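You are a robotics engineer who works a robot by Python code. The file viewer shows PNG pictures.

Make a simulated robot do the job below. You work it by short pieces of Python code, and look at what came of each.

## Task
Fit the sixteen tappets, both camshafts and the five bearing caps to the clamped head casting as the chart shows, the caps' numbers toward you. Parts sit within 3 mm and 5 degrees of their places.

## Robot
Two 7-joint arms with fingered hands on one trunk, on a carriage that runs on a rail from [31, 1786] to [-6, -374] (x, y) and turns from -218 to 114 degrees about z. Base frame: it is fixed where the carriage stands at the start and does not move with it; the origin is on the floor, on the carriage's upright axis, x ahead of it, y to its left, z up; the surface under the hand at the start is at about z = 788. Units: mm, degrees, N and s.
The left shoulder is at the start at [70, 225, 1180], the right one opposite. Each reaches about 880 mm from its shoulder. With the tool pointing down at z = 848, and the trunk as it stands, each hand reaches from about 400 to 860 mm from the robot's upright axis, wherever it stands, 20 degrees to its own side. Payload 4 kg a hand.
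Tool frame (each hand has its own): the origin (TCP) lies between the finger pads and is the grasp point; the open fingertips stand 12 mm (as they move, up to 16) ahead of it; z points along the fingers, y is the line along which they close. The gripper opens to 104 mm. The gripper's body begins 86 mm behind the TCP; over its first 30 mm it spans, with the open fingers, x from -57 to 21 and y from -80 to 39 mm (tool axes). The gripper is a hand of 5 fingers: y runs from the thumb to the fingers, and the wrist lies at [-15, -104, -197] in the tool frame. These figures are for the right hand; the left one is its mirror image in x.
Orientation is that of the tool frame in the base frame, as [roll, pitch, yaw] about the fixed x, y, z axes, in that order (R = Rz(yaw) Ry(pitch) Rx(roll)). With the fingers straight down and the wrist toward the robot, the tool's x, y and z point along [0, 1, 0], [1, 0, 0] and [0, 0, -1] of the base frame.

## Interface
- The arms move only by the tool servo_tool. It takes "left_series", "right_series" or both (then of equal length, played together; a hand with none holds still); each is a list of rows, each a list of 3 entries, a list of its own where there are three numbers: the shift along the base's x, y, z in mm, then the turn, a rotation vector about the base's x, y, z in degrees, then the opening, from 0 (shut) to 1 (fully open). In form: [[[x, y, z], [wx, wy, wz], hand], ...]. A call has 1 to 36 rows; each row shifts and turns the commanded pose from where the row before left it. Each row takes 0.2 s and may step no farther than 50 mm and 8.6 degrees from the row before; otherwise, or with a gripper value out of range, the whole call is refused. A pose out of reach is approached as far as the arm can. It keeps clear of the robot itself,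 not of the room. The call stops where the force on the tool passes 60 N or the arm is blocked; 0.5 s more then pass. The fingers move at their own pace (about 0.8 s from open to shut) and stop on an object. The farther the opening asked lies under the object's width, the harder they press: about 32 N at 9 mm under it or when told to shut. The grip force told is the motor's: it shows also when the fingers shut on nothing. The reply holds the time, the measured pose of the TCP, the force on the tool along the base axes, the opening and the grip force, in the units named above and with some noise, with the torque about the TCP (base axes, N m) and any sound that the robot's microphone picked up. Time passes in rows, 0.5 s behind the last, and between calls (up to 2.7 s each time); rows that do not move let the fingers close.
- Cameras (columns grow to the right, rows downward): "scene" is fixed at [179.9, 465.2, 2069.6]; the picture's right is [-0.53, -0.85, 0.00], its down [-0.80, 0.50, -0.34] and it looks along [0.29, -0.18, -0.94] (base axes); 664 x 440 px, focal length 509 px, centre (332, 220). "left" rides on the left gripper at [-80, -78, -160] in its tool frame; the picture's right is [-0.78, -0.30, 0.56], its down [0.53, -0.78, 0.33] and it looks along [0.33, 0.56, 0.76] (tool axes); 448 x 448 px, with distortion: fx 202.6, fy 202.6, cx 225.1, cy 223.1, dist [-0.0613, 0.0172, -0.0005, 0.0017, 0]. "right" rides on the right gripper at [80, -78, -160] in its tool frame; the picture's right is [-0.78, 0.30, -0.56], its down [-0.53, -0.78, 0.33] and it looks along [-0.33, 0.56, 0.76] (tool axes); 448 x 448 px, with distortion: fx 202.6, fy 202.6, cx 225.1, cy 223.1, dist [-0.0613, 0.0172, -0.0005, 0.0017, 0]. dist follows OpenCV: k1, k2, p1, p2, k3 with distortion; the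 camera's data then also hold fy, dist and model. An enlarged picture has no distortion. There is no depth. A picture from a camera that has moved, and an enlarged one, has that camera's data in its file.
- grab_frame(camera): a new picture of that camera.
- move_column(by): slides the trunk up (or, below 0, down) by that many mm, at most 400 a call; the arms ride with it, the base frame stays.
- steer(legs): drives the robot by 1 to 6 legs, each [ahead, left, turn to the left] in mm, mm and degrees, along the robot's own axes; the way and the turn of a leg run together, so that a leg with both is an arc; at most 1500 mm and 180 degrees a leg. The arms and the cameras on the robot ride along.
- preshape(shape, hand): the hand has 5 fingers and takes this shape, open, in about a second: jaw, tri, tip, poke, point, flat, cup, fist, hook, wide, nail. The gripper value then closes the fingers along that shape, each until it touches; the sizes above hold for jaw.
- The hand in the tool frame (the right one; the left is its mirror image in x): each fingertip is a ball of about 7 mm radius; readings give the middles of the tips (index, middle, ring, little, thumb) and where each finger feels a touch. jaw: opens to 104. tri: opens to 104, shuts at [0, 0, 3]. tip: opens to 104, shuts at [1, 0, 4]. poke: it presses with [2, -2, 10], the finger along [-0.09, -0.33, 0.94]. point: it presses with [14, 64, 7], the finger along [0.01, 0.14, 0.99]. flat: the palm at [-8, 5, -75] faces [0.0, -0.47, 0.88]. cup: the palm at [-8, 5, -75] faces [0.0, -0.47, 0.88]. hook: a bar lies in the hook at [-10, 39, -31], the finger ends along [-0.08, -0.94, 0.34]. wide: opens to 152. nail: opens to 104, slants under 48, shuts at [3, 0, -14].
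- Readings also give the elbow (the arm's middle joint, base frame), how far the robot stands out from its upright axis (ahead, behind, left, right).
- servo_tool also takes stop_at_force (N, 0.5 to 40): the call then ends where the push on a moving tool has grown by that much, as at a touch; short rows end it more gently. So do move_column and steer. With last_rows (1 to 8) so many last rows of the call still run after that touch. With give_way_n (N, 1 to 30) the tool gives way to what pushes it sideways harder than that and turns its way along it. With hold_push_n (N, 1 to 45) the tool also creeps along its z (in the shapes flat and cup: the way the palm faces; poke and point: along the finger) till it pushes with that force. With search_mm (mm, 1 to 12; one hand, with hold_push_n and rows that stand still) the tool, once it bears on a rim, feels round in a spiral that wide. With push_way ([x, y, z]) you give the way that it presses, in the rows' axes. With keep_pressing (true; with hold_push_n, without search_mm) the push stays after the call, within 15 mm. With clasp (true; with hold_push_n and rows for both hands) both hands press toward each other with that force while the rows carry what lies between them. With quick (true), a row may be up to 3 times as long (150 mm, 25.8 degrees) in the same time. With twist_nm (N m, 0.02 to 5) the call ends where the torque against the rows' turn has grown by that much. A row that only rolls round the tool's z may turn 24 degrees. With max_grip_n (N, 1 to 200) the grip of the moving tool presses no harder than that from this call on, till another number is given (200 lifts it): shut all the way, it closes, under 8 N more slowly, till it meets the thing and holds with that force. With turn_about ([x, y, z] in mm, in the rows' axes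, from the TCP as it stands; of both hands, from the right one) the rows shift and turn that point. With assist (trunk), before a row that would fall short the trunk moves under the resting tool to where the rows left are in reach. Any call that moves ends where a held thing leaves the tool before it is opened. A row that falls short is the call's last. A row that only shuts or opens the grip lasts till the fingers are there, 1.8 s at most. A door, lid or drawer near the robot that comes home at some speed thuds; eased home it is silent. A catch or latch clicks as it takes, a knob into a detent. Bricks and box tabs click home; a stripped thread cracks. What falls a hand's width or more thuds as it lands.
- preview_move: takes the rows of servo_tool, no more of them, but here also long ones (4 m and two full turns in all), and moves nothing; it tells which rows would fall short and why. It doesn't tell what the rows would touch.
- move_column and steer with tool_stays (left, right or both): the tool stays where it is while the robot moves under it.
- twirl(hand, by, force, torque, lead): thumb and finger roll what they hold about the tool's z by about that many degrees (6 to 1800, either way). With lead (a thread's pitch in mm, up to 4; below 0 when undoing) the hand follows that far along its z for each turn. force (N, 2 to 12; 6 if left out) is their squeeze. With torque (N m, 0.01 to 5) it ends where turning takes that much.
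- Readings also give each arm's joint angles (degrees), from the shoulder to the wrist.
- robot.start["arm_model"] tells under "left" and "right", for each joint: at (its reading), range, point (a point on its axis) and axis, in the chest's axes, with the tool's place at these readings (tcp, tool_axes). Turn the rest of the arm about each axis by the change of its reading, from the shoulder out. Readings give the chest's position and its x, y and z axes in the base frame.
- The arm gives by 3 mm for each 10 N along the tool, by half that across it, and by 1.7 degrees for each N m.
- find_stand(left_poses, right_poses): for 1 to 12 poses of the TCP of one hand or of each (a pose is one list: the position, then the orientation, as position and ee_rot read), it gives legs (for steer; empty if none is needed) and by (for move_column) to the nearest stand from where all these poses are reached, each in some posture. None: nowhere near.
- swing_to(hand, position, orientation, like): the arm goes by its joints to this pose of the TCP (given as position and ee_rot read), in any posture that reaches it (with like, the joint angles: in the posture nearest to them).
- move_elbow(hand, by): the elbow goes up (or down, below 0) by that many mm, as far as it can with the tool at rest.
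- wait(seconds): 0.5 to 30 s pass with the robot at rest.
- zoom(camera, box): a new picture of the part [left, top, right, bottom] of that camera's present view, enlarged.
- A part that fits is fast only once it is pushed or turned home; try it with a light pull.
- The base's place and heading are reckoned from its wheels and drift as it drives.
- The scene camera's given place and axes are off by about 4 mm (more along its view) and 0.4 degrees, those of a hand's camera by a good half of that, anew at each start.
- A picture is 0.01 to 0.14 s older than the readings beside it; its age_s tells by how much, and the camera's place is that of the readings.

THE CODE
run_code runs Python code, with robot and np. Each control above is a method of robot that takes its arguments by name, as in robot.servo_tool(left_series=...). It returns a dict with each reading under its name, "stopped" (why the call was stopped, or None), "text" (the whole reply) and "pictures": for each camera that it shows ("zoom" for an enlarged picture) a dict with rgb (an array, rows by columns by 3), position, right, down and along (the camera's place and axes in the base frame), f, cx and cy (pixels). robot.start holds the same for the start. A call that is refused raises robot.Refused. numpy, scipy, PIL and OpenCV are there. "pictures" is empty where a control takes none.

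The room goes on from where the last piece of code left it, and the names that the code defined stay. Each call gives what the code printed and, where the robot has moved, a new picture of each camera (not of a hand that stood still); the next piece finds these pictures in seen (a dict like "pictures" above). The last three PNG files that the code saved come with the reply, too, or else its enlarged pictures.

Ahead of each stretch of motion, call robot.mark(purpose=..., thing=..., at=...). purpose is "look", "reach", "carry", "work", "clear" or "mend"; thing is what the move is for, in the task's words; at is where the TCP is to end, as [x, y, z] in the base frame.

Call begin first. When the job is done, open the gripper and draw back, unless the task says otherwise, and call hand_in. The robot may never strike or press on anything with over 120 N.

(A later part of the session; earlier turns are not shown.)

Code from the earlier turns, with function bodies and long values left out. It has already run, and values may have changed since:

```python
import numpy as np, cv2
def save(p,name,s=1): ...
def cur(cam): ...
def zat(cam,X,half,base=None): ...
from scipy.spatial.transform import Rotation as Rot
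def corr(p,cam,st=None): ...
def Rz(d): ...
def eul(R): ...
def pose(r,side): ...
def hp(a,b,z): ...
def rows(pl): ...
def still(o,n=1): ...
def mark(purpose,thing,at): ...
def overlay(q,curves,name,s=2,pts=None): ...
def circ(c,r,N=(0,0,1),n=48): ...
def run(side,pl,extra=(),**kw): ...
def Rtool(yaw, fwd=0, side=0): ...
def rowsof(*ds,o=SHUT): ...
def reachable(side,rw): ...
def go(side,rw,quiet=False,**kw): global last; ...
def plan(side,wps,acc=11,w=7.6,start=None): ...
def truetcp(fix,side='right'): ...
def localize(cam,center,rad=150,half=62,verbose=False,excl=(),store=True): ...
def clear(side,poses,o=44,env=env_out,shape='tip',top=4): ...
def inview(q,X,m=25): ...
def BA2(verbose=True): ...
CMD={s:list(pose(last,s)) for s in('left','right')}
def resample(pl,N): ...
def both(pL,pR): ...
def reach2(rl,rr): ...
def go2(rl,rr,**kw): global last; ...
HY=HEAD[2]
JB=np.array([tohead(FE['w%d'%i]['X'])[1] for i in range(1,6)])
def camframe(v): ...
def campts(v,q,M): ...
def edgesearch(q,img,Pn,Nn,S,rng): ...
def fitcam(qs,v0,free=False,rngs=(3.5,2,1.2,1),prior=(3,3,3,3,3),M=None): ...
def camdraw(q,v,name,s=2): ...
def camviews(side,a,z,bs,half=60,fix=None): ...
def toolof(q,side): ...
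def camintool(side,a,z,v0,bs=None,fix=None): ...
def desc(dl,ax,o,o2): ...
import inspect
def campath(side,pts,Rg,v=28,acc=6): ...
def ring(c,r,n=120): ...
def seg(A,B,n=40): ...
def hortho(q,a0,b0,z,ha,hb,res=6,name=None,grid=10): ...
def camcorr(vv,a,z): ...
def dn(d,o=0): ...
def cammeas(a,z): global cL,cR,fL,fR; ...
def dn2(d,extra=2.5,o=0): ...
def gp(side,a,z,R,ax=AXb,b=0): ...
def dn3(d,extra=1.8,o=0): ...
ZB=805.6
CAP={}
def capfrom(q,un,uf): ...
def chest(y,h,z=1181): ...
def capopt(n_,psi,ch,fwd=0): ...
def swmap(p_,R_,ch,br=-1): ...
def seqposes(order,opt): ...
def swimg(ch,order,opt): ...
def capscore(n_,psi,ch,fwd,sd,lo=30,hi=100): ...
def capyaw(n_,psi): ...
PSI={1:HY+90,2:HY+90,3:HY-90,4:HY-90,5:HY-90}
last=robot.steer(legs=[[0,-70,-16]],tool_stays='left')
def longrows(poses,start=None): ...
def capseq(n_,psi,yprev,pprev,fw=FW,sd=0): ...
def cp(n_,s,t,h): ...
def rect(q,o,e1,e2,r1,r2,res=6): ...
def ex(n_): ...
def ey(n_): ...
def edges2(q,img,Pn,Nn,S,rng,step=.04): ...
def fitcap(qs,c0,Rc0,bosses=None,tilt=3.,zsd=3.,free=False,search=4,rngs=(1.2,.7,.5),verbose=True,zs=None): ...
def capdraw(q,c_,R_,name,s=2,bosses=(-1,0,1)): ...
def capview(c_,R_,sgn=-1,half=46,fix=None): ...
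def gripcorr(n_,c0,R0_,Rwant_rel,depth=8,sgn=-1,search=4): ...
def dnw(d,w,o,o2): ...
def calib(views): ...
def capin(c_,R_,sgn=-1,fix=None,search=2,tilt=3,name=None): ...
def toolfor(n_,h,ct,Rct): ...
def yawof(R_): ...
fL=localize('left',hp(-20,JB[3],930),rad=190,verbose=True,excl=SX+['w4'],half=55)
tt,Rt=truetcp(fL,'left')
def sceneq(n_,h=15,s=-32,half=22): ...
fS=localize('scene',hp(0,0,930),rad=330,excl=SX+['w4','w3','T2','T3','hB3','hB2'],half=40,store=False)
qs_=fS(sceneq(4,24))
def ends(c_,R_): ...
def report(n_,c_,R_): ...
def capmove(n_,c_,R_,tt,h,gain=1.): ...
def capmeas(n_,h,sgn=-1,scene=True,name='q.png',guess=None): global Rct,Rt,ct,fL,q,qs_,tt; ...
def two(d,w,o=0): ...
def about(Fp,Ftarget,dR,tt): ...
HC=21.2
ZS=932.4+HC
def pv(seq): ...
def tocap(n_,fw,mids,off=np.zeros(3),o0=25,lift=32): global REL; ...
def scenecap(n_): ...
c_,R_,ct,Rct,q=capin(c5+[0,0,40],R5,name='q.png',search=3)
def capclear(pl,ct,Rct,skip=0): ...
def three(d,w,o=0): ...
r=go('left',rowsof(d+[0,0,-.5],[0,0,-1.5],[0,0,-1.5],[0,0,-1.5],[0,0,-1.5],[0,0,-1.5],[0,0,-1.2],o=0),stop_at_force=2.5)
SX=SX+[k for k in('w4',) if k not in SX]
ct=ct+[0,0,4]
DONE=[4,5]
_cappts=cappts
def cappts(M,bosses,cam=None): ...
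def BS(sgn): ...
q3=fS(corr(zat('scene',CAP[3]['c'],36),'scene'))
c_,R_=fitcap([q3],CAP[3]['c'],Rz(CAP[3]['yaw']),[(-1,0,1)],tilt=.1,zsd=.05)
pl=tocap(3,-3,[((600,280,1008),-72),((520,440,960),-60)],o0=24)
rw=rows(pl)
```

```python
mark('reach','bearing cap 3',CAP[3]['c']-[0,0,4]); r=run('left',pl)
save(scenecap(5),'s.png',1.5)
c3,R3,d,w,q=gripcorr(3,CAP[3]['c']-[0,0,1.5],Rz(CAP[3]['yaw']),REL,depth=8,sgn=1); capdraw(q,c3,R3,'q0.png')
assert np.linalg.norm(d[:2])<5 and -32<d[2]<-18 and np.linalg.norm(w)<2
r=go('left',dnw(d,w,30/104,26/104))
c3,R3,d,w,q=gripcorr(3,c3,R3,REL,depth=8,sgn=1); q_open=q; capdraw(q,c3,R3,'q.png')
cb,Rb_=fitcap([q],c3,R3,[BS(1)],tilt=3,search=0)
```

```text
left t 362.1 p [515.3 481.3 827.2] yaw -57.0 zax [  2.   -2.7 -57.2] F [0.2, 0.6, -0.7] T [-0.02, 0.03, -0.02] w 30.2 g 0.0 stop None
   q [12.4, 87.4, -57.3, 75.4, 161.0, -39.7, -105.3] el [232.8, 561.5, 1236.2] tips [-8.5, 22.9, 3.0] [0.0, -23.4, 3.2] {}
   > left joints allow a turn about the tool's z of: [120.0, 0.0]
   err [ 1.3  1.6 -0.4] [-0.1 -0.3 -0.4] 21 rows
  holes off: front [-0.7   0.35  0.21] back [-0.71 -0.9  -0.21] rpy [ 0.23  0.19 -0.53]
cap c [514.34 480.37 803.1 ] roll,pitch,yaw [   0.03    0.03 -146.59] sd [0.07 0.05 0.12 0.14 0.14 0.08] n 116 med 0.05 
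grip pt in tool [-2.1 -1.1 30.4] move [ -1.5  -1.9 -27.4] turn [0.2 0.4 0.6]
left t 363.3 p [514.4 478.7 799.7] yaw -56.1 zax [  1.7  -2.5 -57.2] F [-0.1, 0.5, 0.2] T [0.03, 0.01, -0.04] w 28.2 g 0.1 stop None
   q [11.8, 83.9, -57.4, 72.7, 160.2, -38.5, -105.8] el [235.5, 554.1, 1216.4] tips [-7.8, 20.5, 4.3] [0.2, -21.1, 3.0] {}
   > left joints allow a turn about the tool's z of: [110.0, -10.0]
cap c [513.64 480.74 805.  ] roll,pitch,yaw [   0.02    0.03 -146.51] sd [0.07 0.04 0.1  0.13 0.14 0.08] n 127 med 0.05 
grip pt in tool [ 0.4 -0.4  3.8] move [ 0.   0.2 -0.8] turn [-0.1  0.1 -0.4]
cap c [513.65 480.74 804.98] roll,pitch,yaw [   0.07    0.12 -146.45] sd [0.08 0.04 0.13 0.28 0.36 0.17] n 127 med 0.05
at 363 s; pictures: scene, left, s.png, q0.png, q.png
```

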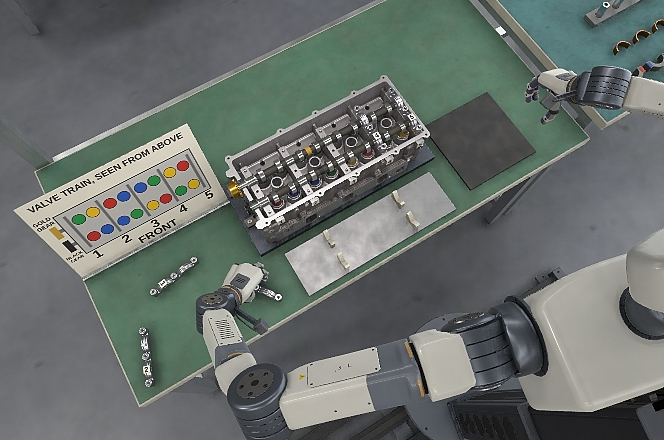

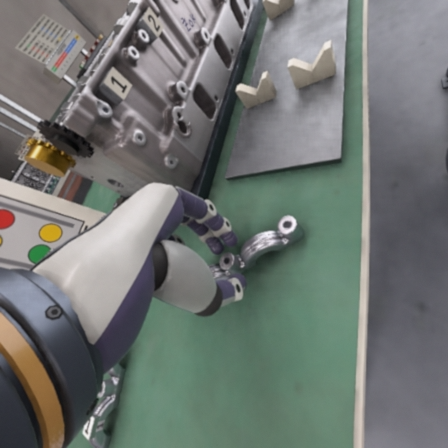

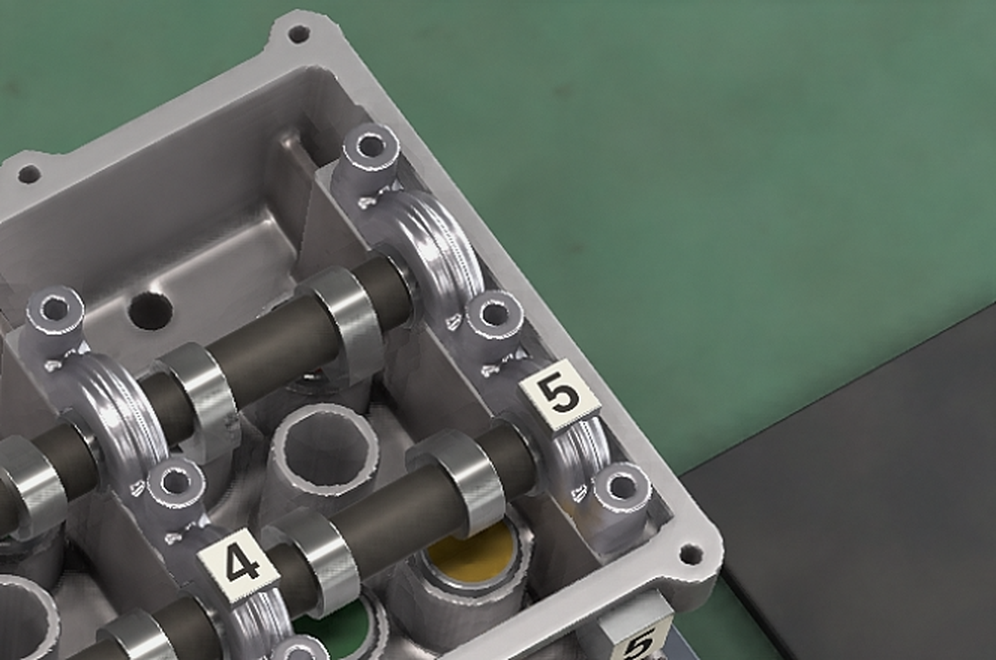

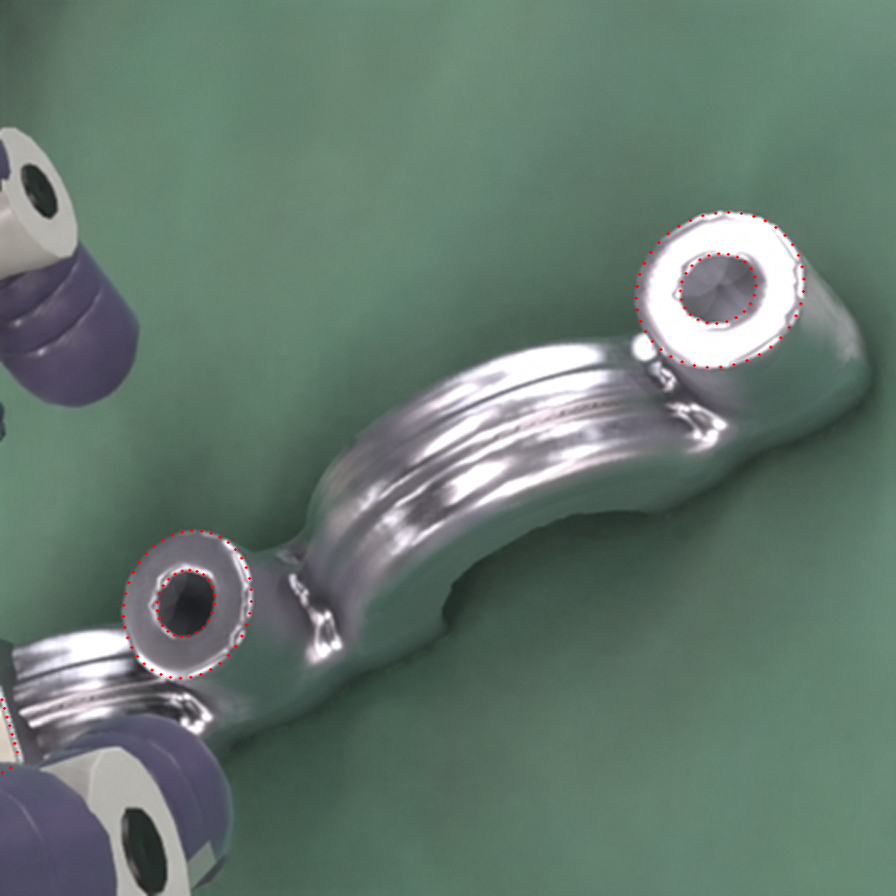

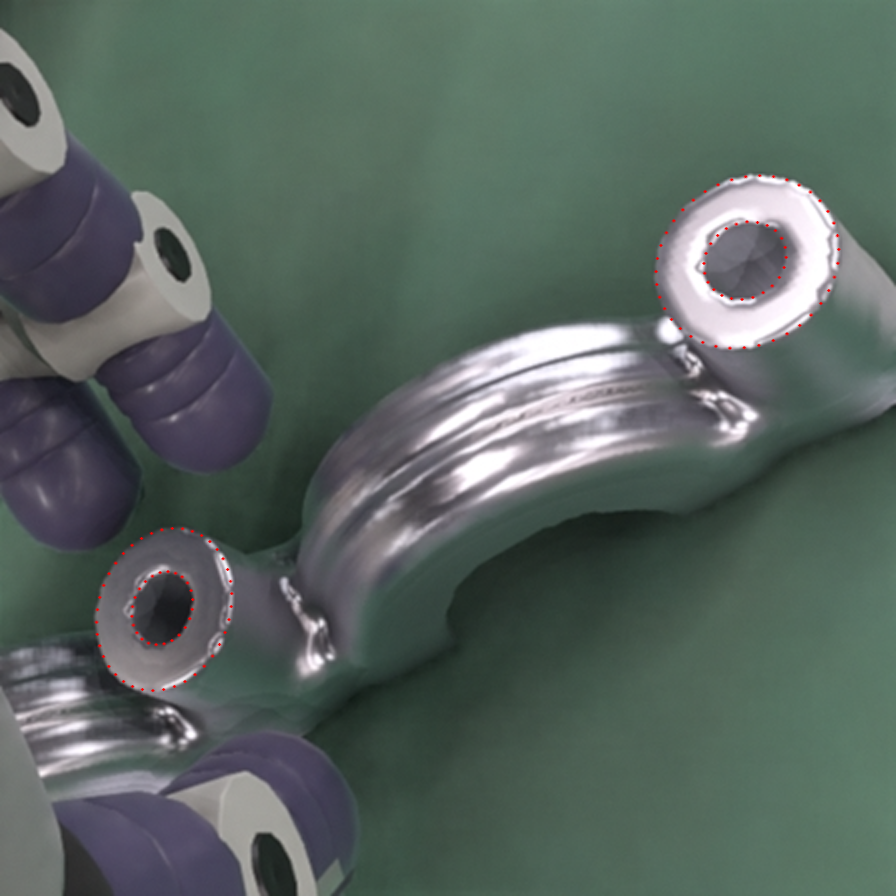

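```python
def pick(n_,c0,R0_,d,sgn):
    global c_,R_,ct,Rct,q,r
    r=go('left',rowsof(d*[1,1,.6],o=24/104)+still(0,2),max_grip_n=7,quiet=True); print(r['left_fingertips'],r.get('left_touch'),r['left_grasp_force'])
    assert r.get('left_touch') and sum(t is not None for t in r['left_touch'])>=3
    mark('carry','bearing cap %d'%n_,hp(0,JB[n_-1],950))
    r=go('left',rowsof([0,0,4],[0,0,10],[0,0,15],[0,0,11],o=0)); print(r['left_fingertips'],r.get('left_touch'))
    c_,R_,ct,Rct,q=capin(c0+[0,0,40],R0_,sgn=sgn,name='q.png',search=3)
pick(3,c3,R3,d,1)
BIAS=np.eye(3)
pt_,Rt_=toolfor(3,17,ct,Rct); print(pt_,yawof(Rt_),Rt_[:,2]*57.3)
pl=plan('left',[dict(p=np.array([505,470,1000.]),R=Rtool(-25,-3),o=0,b=60),dict(p=np.array([610,290,1005.]),R=Rtool(45,-3),b=80),dict(p=pt_+[0,0,30],R=Rt_,b=22),dict(p=pt_,v=16)],acc=9)
rw=rows(pl); print(len(rw),reachable('left',rw),capclear(pl,ct,Rct,3))
```

```text
left p [514.6 479.4 799.2] e [ 0.6  0.4 -0.1] F [0.7, 0.0, 0.6] w 10.9
[[-8.9, 12.6, 4.0], [7.9, 13.2, 4.2], [25.2, -7.3, -59.5], [36.2, -7.1, -64.7], [0.5, -13.4, 3.9]] [[-9.0, 8.2, 3.8], [8.6, 7.5, 5.1], None, None, [0.1, -7.6, 3.1]] 7.2
left t 366.3 p [513.7 479.5 839.7] yaw -56.1 zax [  1.8  -2.4 -57.2] F [0.3, -0.2, -1.1] T [0.0, -0.03, 0.01] w 9.9 g 6.7 stop None
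   q [11.5, 89.8, -56.6, 78.3, 161.3, -38.4, -103.5] el [228.4, 563.8, 1248.9] tips [-8.0, 12.0, 5.8] [-0.2, -14.5, 3.0] {'left_touch': [[-7.6, 7.2, 3.8], [8.6, 7.7, 4.0], None, None, [0.0, -7.5, 3.1]]}
   > left joints allow a turn about the tool's z of: [120.0, 0.0]
[[-8.0, 12.0, 5.8], [7.9, 13.2, 4.2], [24.9, -5.2, -64.9], [37.0, -5.0, -69.6], [-0.2, -14.5, 3.0]] [[-7.6, 7.2, 3.8], [8.6, 7.7, 4.0], None, None, [0.0, -7.5, 3.1]]
cap c [513.85 480.99 842.74] roll,pitch,yaw [   1.36    0.28 -146.59] sd [0.08 0.05 0.13 0.35 0.4  0.17] n 116 med 0.05 
   in tool [ 0.71 -0.84 -3.87] [ 178.47   -0.12 -179.59]
[681.2 146.9 966.8] 89.31386135031858 [  0.2   1.5 -57.3]
25 True (np.float64(33.97847285166233), 22, array([675.9, 157.6, 995.9]))
at 366 s; pictures: scene, left, q.png
```

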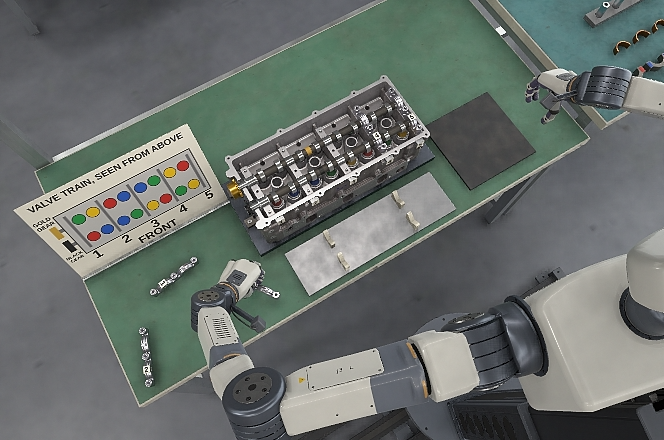

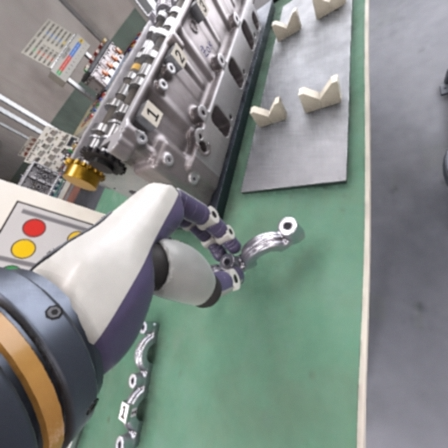

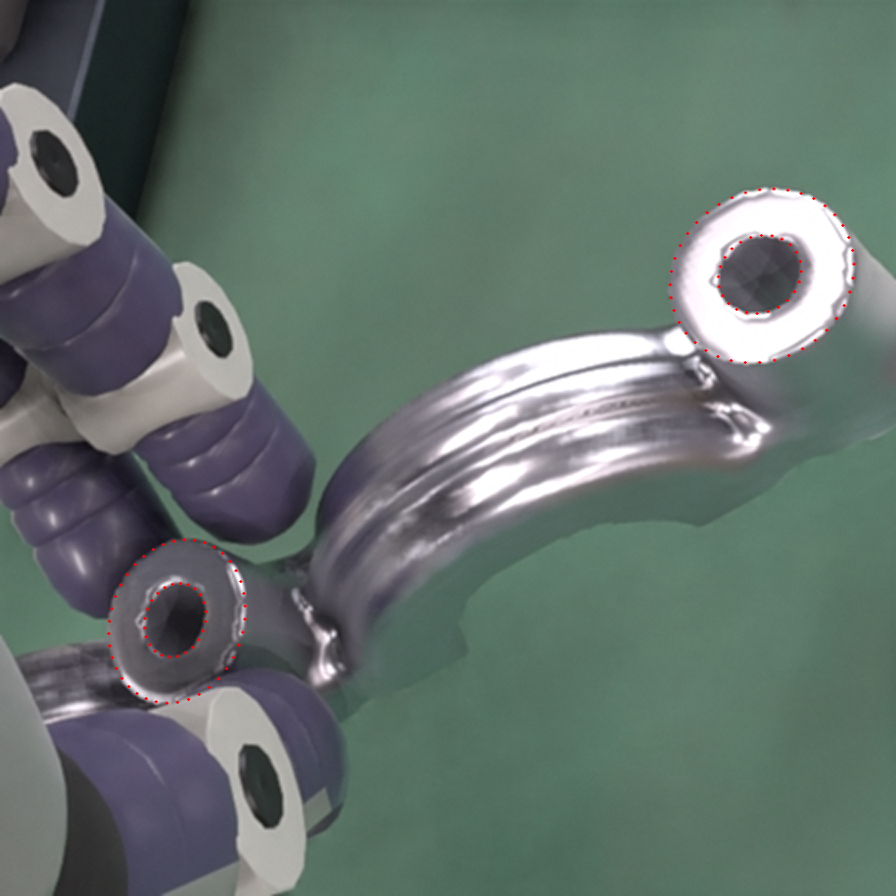

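```python
assert reachable('left',rw+rowsof([0,0,-20],o=0))
def capmeas(n_,h,sgn=-1,scene=True,name='q.png',sb=(-1,)):
    global fL,ct,Rct,tt,Rt,q,qs_
    fL=localize('left',hp(20*sgn,JB[n_-1],930),rad=230,excl=SX+['w%d'%k for k in DONE+[n_]],half=55)
    tt,Rt=truetcp(fL,'left')
    c_,R_,ct,Rct,q=capin(tt+Rt@ct,Rt@Rct,sgn=sgn,fix=fL,name=name,search=3)
    report(n_,c_,R_@(BIAS if sgn<0 else np.eye(3)))
    qs_=fS(sceneq(n_,h))
    if scene: c_,R_=fitcap([q,qs_],c_,R_,[BS(sgn),sb],tilt=3,search=0); report(n_,c_,R_)
    capdraw(qs_,c_,R_,'s.png',s=1.5)
    return c_,R_
r=run('left',pl); print(r['left_fingertips'],r.get('left_touch'))
c_,R_=capmeas(3,17,sgn=1,scene=False)
```

```text
left t 373.7 p [680.6 147.7 962.8] yaw 89.3 zax [  0.    1.7 -57.3] F [-0.3, 0.2, -1.3] T [0.01, 0.02, 0.0] w 9.9 g 6.8 stop None
   q [82.2, 25.4, -96.2, 63.1, 64.3, -109.3, 141.1] el [463.4, 281.1, 1224.4] tips [-8.9, 12.0, 3.8] [-0.2, -14.5, 3.0] {'left_touch': [[-9.7, 6.6, 4.3], [7.7, 8.9, 3.9], None, None, [-0.2, -8.0, 3.2]]}
   > left joints allow a turn about the tool's z of: [230.0, -50.0]
   err [-0.6  0.8 -4. ] [ 0.2  0.1 -0. ] 25 rows
[[-8.9, 12.0, 3.8], [7.9, 13.2, 4.2], [24.9, -5.2, -64.9], [37.0, -5.0, -69.6], [-0.2, -14.5, 3.0]] [[-9.7, 6.6, 4.3], [7.7, 8.9, 3.9], None, None, [-0.2, -8.0, 3.2]]
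loc 6 rms 0.07 shift [-1.55  0.48  0.28] turn [ 0.    0.08 -0.04]
cap c [679.28 147.87 967.73] roll,pitch,yaw [-1.75 -2.01 -2.24] sd [0.08 0.09 0.18 0.43 0.34 0.2 ] n 123 med 0.06 
   in tool [ 0.57 -0.9  -3.73] [ 176.55    2.17 -178.55]
  holes off: front [-0.44  2.52 11.94] back [-0.55 -0.09 16.36] rpy [-1.75 -2.01 -1.15]
at 374 s; pictures: scene, left, q.png, s.png
```

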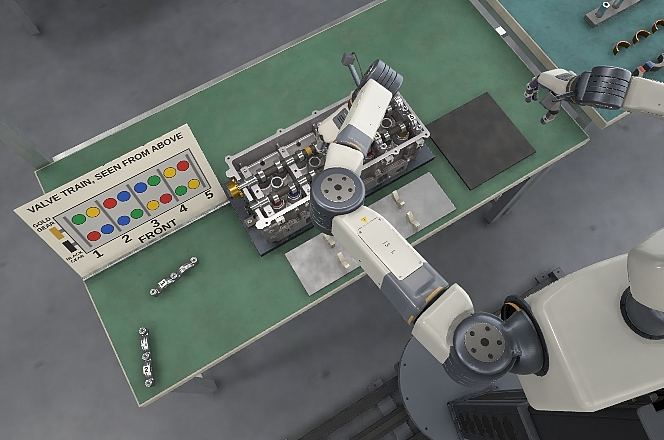

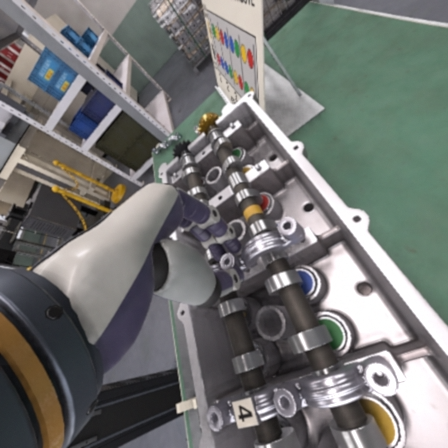

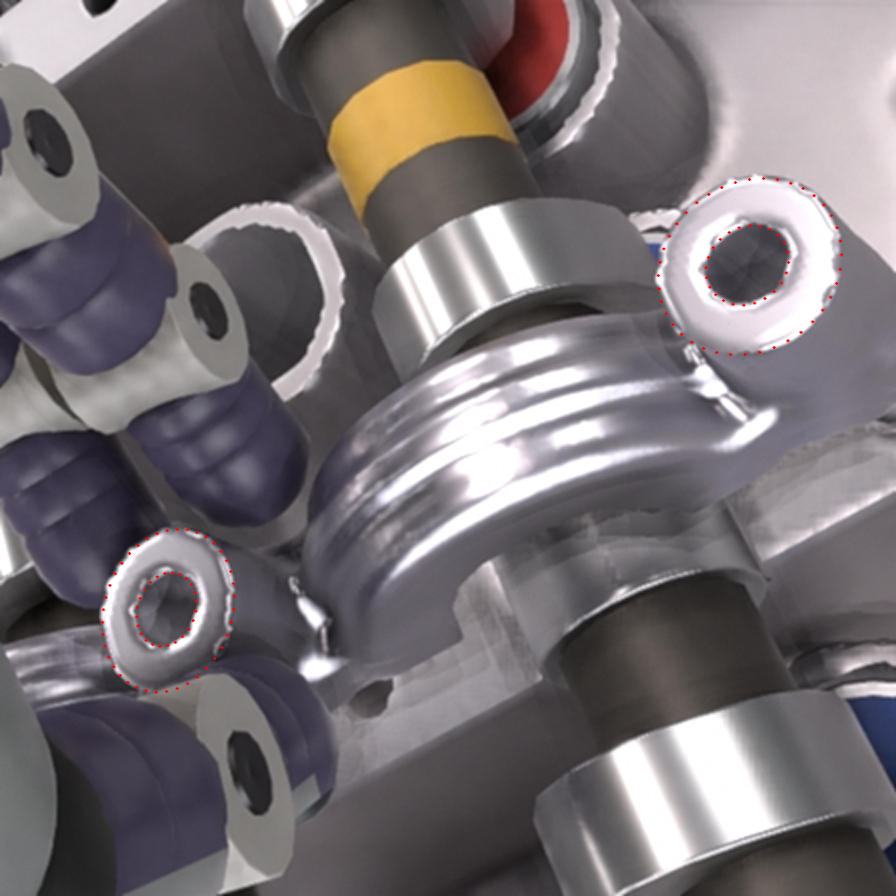

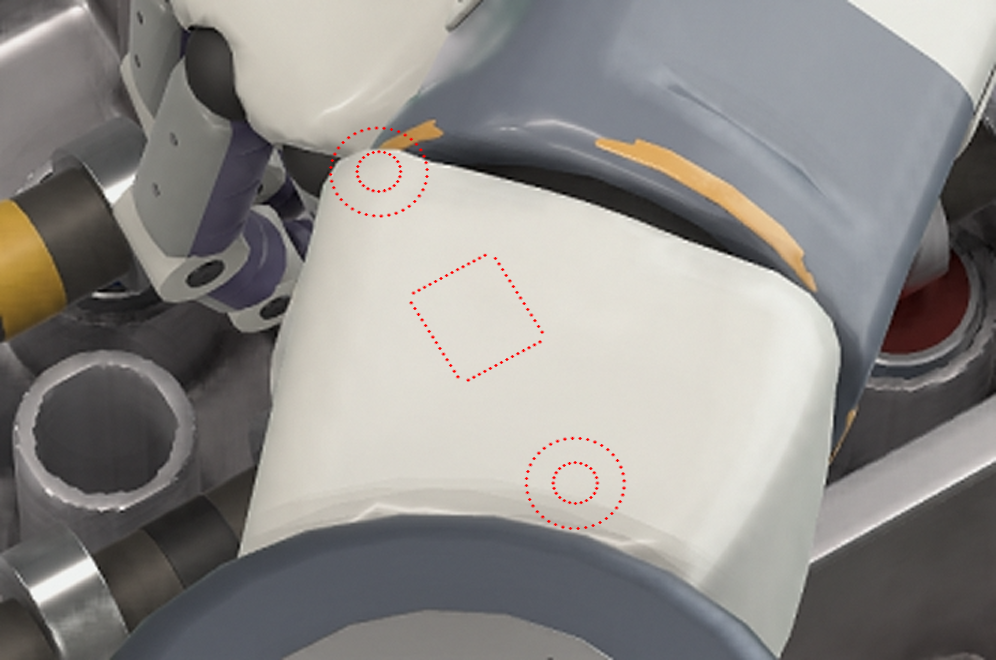

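```python
ct0=np.array([.71,-.84,-3.87]); Rct0=Rot.from_euler('xyz',[178.47,-.12,-179.59],degrees=True).as_matrix()
ca,Ra=tt+Rt@ct0,Rt@Rct0
capdraw(q,ca,Ra,'q0.png')
for tl in(.1,.3,.6):
    cb,Rb_=fitcap([q],ca,Ra,[BS(1)],tilt=tl,search=0); print('   in tool',Rt.T@(cb-tt),eul(Rt.T@Rb_)); report(3,cb,Rb_)
def flank(c_,R_,t):
    th=np.linspace(0,np.pi,30); L=[np.c_[np.linspace(a,b,20),np.full(20,t),np.full(20,-HC)] for a,b in((-18,18.3),(44.3,63))]+[np.c_[31.3+13*np.cos(th),np.full(30,t),-HC+13*np.sin(th)]]
    return c_+np.vstack(L)@R_.T
overlay(q,[(flank(ca,Ra,-8),(255,0,0)),(flank(c_,R_,-8),(0,255,0)),(np.array([hp(a,JB[2]-8.5,932.4) for a in np.linspace(-20,72,60)]),(0,255,255))],'q1.png');
```

```text
cap c [678.95 148.14 967.  ] roll,pitch,yaw [ 0.15  0.2  -0.97] sd [0.05 0.07 0.12 0.1  0.1  0.07] n 116 med 0.07 
   in tool [ 0.9 -0.7 -3. ] [ 178.5   -0.1 -179.8]
  holes off: front [-1.63  2.1  13.62] back [-1.63  2.29 13.18] rpy [0.15 0.2  0.12]
cap c [678.97 148.13 967.06] roll,pitch,yaw [ 0.01 -0.09 -1.14] sd [0.05 0.08 0.13 0.26 0.24 0.14] n 117 med 0.06 
   in tool [ 0.9 -0.7 -3.1] [ 178.3    0.2 -179.6]
  holes off: front [-1.5   2.24 13.36] back [-1.5   2.03 13.56] rpy [ 0.01 -0.09 -0.05]
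cap c [679.07 148.05 967.28] roll,pitch,yaw [-0.51 -0.74 -1.53] sd [0.06 0.08 0.15 0.36 0.31 0.18] n 120 med 0.06 
   in tool [ 0.8 -0.7 -3.3] [ 177.8    0.9 -179.2]
  holes off: front [-1.15  2.38 12.86] back [-1.17  1.34 14.5 ] rpy [-0.51 -0.74 -0.43]
at 374 s; pictures: q0.png, q1.png
```

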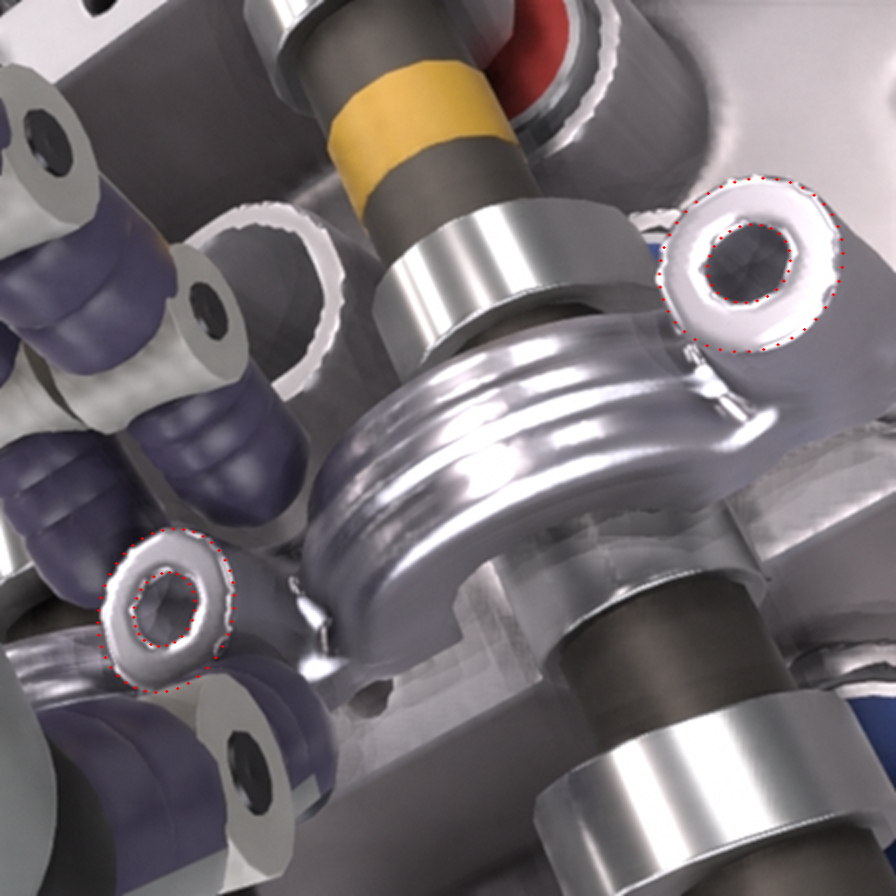

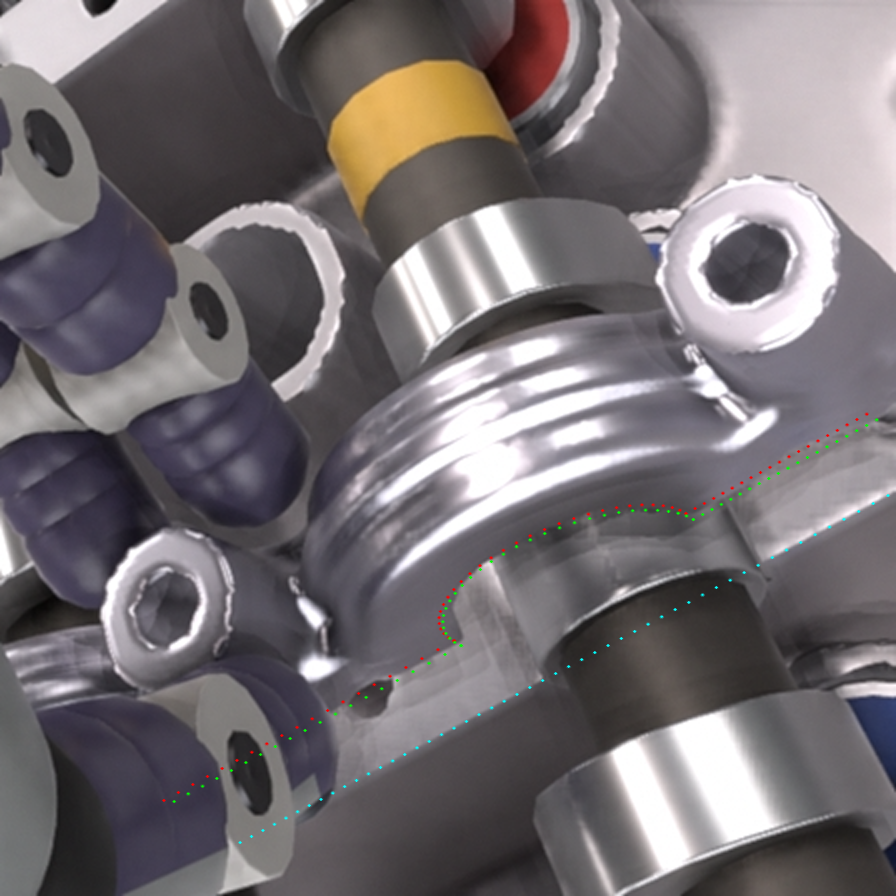

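```python
def capheld(n_,sgn=1,ref=None):
    "cap pose from the hand camera, tilt and depth tied to the pose measured after the lift"
    global fL,tt,Rt,q
    fL=localize('left',hp(20*sgn,JB[n_-1],930),rad=230,excl=SX+['w%d'%k for k in DONE+[n_]],half=55); tt,Rt=truetcp(fL,'left')
    ca,Ra=tt+Rt@ct0,Rt@Rct0; q=capview(ca,Ra,sgn,fix=fL); c_,R_=fitcap([q],ca,Ra,[BS(sgn)],tilt=.25,zsd=.15,search=2,verbose=False)
    with np.printoptions(precision=2): print('   in tool',Rt.T@(c_-tt),eul(Rt.T@R_))
    report(n_,c_,R_); capdraw(q,c_,R_,'q.png'); return c_,R_
c_,R_=capheld(3)
d,w=capmove(3,c_,R_,tt,9.8); print(d,w)
r=go('left',three(d,w))
c_,R_=capheld(3)
```

```text
loc 6 rms 0.07 shift [-1.56  0.49  0.27] turn [ 0.    0.09 -0.04]
   in tool [ 0.73 -0.87 -3.51] [ 178.25    0.27 -179.54]
  holes off: front [-1.33  2.05 13.74] back [-1.33  1.76 14.05] rpy [-0.06 -0.14 -0.09]
[ 1.3 -1.9 -4.1] [0.1 0.1 0.1]
left t 374.7 p [680.9 146.1 961.6] yaw 89.2 zax [  0.    1.7 -57.3] F [0.8, -0.3, -0.4] T [0.0, 0.0, -0.01] w 10.8 g 7.1 stop None
   q [81.9, 25.0, -96.1, 62.6, 64.1, -109.0, 141.1] el [461.7, 276.6, 1221.4] tips [-9.3, 13.1, 4.5] [-1.4, -12.9, 3.0] {'left_touch': [[-9.0, 8.2, 3.1], [9.6, 7.9, 4.5], None, None, [-0.5, -8.1, 3.2]]}
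   > left joints allow a turn about the tool's z of: [230.0, -50.0]
loc 6 rms 0.06 shift [-0.3   0.13  0.83] turn [-0.01  0.06  0.07]
   in tool [ 0.59 -0.53 -3.6 ] [178.12   0.09 178.79]
  holes off: front [-0.66 -1.63 11.44] back [-0.7   1.58 11.58] rpy [-0.19 -0.06  1.5 ]
at 375 s; pictures: scene, q.png
```

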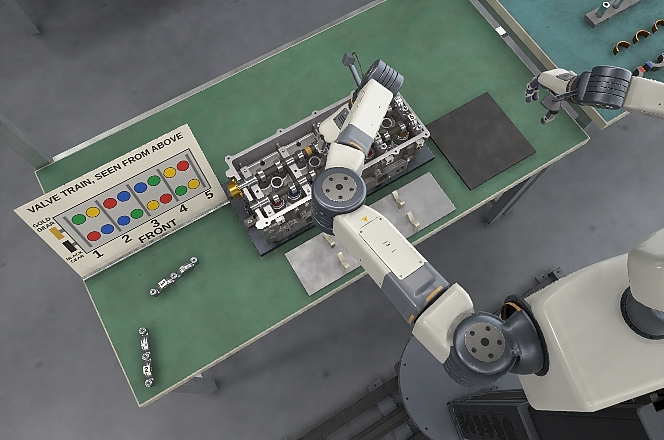

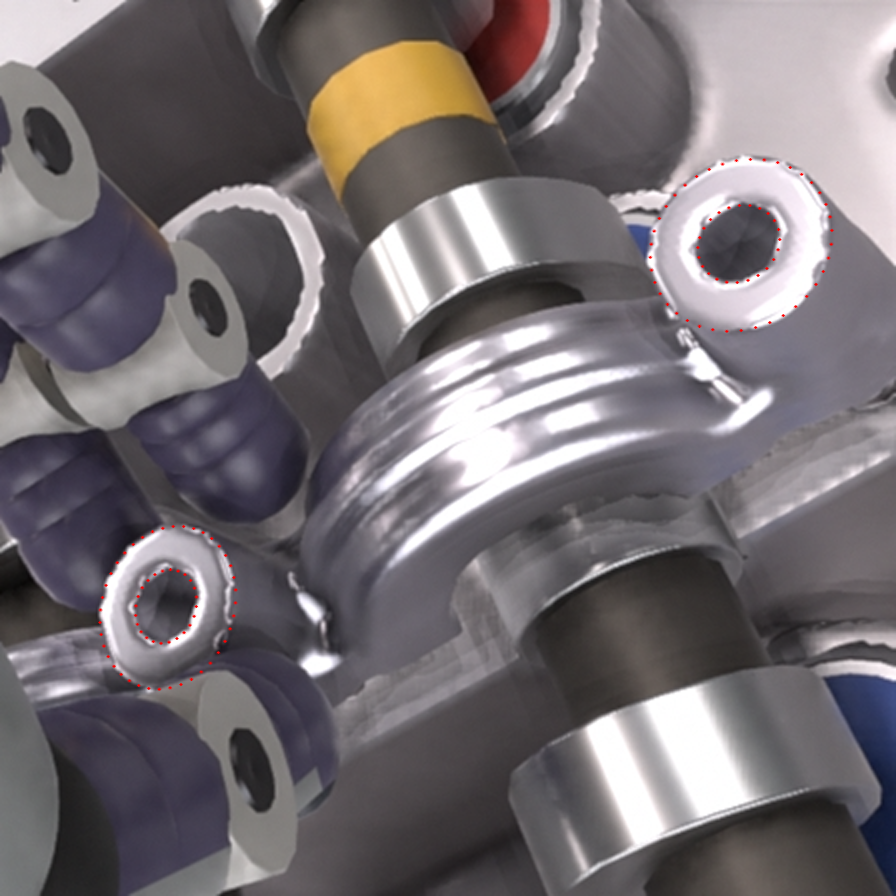

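```python
for i in range(3):
    qq=capview(c_,R_,1,fix=fL); cb,Rb_=fitcap([qq],c_,R_,[BS(1)],tilt=3,search=0,verbose=False); print('in tool',Rt.T@(cb-tt),eul(Rt.T@Rb_)); report(3,cb,Rb_)
save(cur('right'),'r.png',2)
qw=fL(corr(zat('left',hp(55,JB[2]-4,940),34),'left')); overlay(qw,[(circ(hp(63,JB[2],940),2.5),(0,255,0)),(circ(hp(63,JB[2],932.4),3.2),(0,255,255)),(flank(c_,R_,-8),(255,0,0))],'q1.png');
print(robot.wait.__doc__ if False else last['text'][:600])
```

```text
in tool [ 0.5 -0.6 -3.8] [175.8   1.6 179.6]
  holes off: front [ 0.02 -1.54 10.05] back [-0.03 -0.24 13.48] rpy [-2.48 -1.56  0.63]
in tool [ 0.4 -0.6 -3.9] [176.    1.5 179.6]
  holes off: front [ 0.02 -1.57 10.21] back [-0.03 -0.2  13.47] rpy [-2.36 -1.48  0.67]
in tool [ 0.5 -0.5 -3.8] [175.7   1.5 179.6]
  holes off: front [-0.03 -1.58 10.1 ] back [-0.08 -0.23 13.4 ] rpy [-2.57 -1.5   0.66]
time: 374.7
left_position: [681.5, 148.5, 961.6]
left_ee_rot: [178.3, 0.0, 179.2]
left_contact_force: [0.8, -0.3, -0.4]
left_ft_torque: [0.0, 0.0, -0.01]
left_grip_width: 10.8
left_grasp_force: 7.1
left_shape: tri
left_fingertips: [[-9.3, 13.1, 4.5], [8.6, 12.9, 3.6], [24.9, -5.2, -64.9], [37.0, -5.0, -69.6], [-1.4, -12.9, 3.0]]
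left_touch: [[-9.0, 8.2, 3.1], [9.6, 7.9, 4.5], -, -, [-0.5, -8.1, 3.2]]
left_joint angles: [81.9, 25.0, -96.1, 62.6, 64.1, -109.0, 141.1]
left_elbow: [461.7, 276.6, 1221.4]
right_position: [472.9, -286.2, 1038.6]
right_ee_rot: [-176.0, 0.0, 74.2]
right_contact_force:
at 375 s; pictures: r.png, q1.png
```

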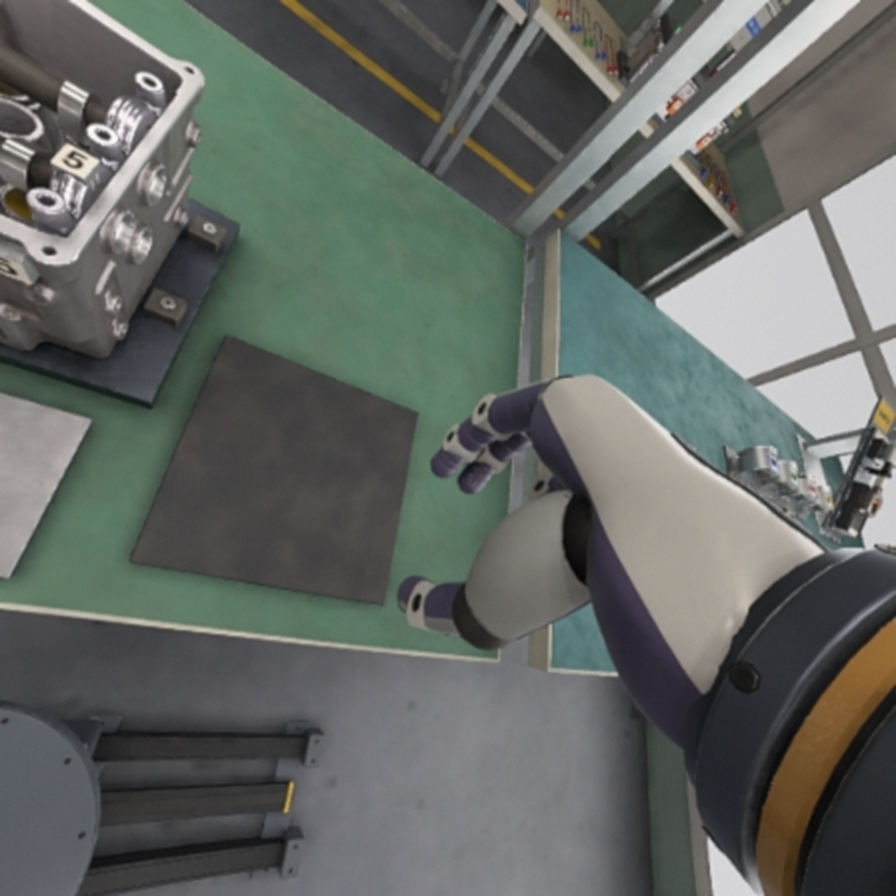

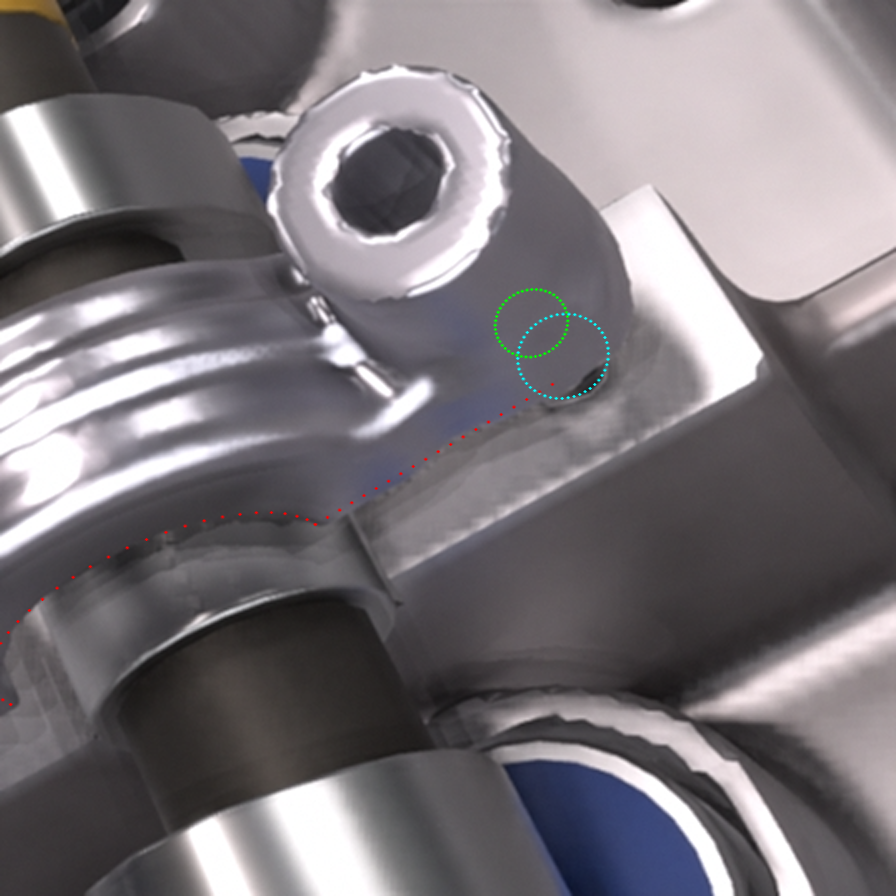

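```python
d=Rz(HY)@np.array([.45,.2,-1.5]); w=np.array([.4,0,-1.3])
rw=two(d,w)+rowsof([0,0,-1.5],*[[0,0,-2]]*5,o=0)
r=go('left',rw,stop_at_force=3); print(r['left_fingertips'],r.get('left_touch'))
c_,R_=capheld(3)
cb,Rb_=fitcap([q],c_,R_,[BS(1)],tilt=3,search=0,verbose=False); print('in tool',Rt.T@(cb-tt),eul(Rt.T@Rb_)); report(3,cb,Rb_)
```

```text
left t 376.6 p [682.1 145.6 950.1] yaw 88.1 zax [ -0.3   2.1 -57.3] F [-0.2, -0.5, -0.6] T [0.0, -0.02, 0.01] w 10.8 g 6.9 stop None
   q [80.9, 24.4, -96.6, 61.5, 63.2, -107.9, 139.9] el [460.7, 272.5, 1217.2] tips [-9.3, 13.1, 4.5] [-1.4, -12.9, 3.0] {'left_touch': [[-8.9, 7.5, 4.3], [8.4, 8.0, 4.1], None, None, [-1.6, -7.9, 3.4]]}
   > left joints allow a turn about the tool's z of: [230.0, -50.0]
[[-9.3, 13.1, 4.5], [8.6, 12.9, 3.6], [24.9, -5.2, -64.9], [37.0, -5.0, -69.6], [-1.4, -12.9, 3.0]] [[-8.9, 7.5, 4.3], [8.4, 8.0, 4.1], None, None, [-1.6, -7.9, 3.4]]
loc 6 rms 0.06 shift [-1.11  0.44 -0.83] turn [-0.04  0.03 -0.06]
   in tool [ 0.44 -0.55 -3.7 ] [178.12  -0.17 179.15]
  holes off: front [0.19 0.67 0.96] back [ 0.18  0.56 -0.29] rpy [ 0.23  0.56 -0.01]
in tool [ 0.4 -0.5 -3.8] [175.8   0.7 179.7]
  holes off: front [0.52 0.47 0.2 ] back [ 0.51 -0.83  0.74] rpy [-2.08 -0.25 -0.55]
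at 377 s; pictures: scene, left, q.png
```

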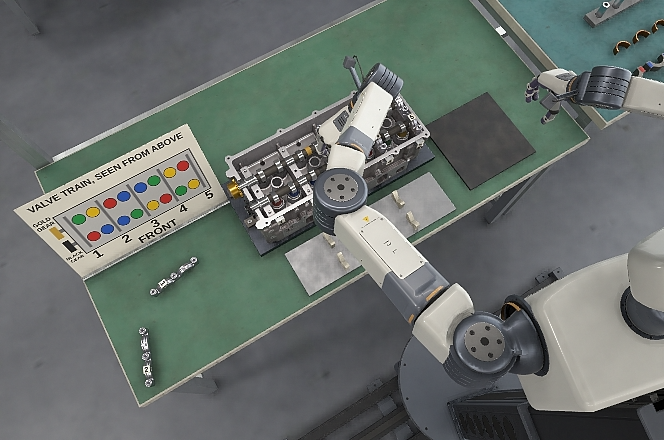

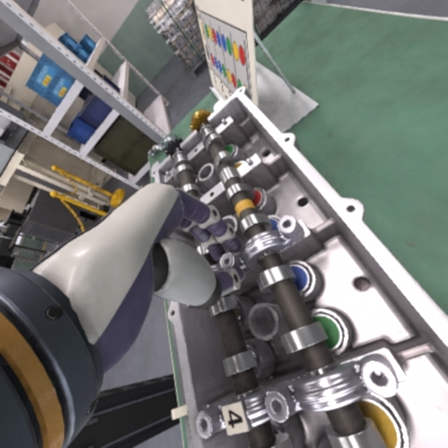

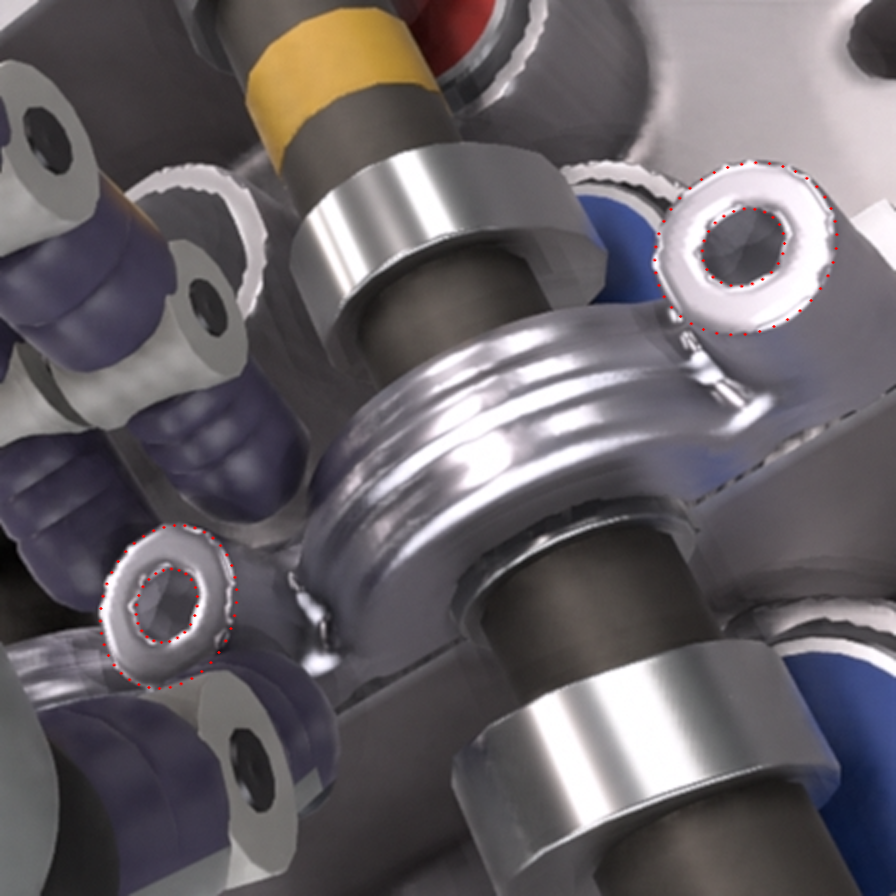

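```python
def presshome(n_):
    global r
    mark('work','bearing cap %d'%n_,pose(last,'left')[0]); r=go('left',still(0,4),hold_push_n=4,push_way=[0,0,-1])
presshome(3); c_,R_=capheld(3)
assert abs(c_[2]-ZS)<1
DONE=[4,5,3]
q2=fS(corr(zat('scene',CAP[2]['c'],38),'scene')); cc,RR=fitcap([q2],CAP[2]['c'],Rz(CAP[2]['yaw']),[(-1,0,1)],tilt=.1,zsd=.05); CAP[2].update(c=np.r_[cc[:2],ZB],yaw=eul(RR)[2])
q1=fS(corr(zat('scene',CAP[1]['c'],38),'scene')); cc,RR=fitcap([q1],CAP[1]['c'],Rz(CAP[1]['yaw']),[(-1,0,1)],tilt=.1,zsd=.05); CAP[1].update(c=np.r_[cc[:2],ZB],yaw=eul(RR)[2])
mark('clear','bearing cap 3',CMD['left'][0]+[0,0,40]); r=go('left',still(25/104,1),quiet=True)
pl=tocap(2,-3,[((600,470,1003),80)]); rw=rows(pl); ok=reachable('left',rw+rowsof([0,0,-30],o=.3)); print(len(rw),ok)
for p in pl['P']: print(np.round(p).astype(int),end=' ')
print(clear('left',[(p,R.as_matrix()) for p,R in zip(pl['P'][3:],pl['R'][3:])],o=31,top=5))
```

```text
left t 377.6 p [682.2 145.6 949.6] yaw 88.1 zax [ -0.2   2.1 -57.3] F [0.1, -0.1, 4.3] T [-0.02, -0.04, 0.02] w 10.8 g 6.9 stop None
   q [80.8, 24.4, -96.5, 61.4, 63.1, -107.8, 139.9] el [460.7, 271.0, 1215.1] tips [-9.3, 13.1, 4.5] [-0.2, -14.7, 3.2] {'left_touch': [[-9.2, 8.3, 4.3], [8.8, 8.5, 4.2], None, None, [-0.3, -8.6, 2.7]]}
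   > left joints allow a turn about the tool's z of: [230.0, -50.0]
loc 6 rms 0.06 shift [-1.08  0.39 -0.95] turn [-0.02  0.03 -0.08]
   in tool [ 0.59 -0.49 -3.94] [178.33  -0.14 179.26]
  holes off: front [0.18 0.89 0.39] back [ 0.18  0.54 -0.53] rpy [ 0.47  0.42 -0.12]
cap c [507.35 787.73 805.58] roll,pitch,yaw [  0.04   0.22 -18.3 ] sd [0.02 0.02 0.05 0.09 0.08 0.03] n 251 med 0.05 
cap c [650.61 642.38 805.58] roll,pitch,yaw [ -0.13  -0.07 -80.84] sd [0.03 0.02 0.05 0.09 0.1  0.04] n 240 med 0.07 
left p [682.1 145.6 949.9] e [-0.1 -0.   0.2] F [0.6, 0.4, -0.7] w 23.3
22 True
[682 146 950] [682 146 961] [682 146 981] [680 155 999] [ 673  180 1002] [ 664  216 1002] [ 653  259 1002] [ 642  303 1002] [ 631  347 1003] [ 620  390 1003] [ 609  434 1001] [597 477 993] [586 519 981] [574 559 965] [562 599 948] [551 639 931] [539 680 914] [527 719 897] [518 751 883] [512 773 871] [508 785 854] [507 788 836] [507 788 828] [(('thumb', 'table'), 34.2, 19), (('index', 'table'), 35.6, 19), (('thumb', 'head'), 44.5, 0), (('index', 'head'), 45.1, 0), (('curl', 'table'), 70.4, 19)]
at 380 s; pictures: scene, left, q.png
```

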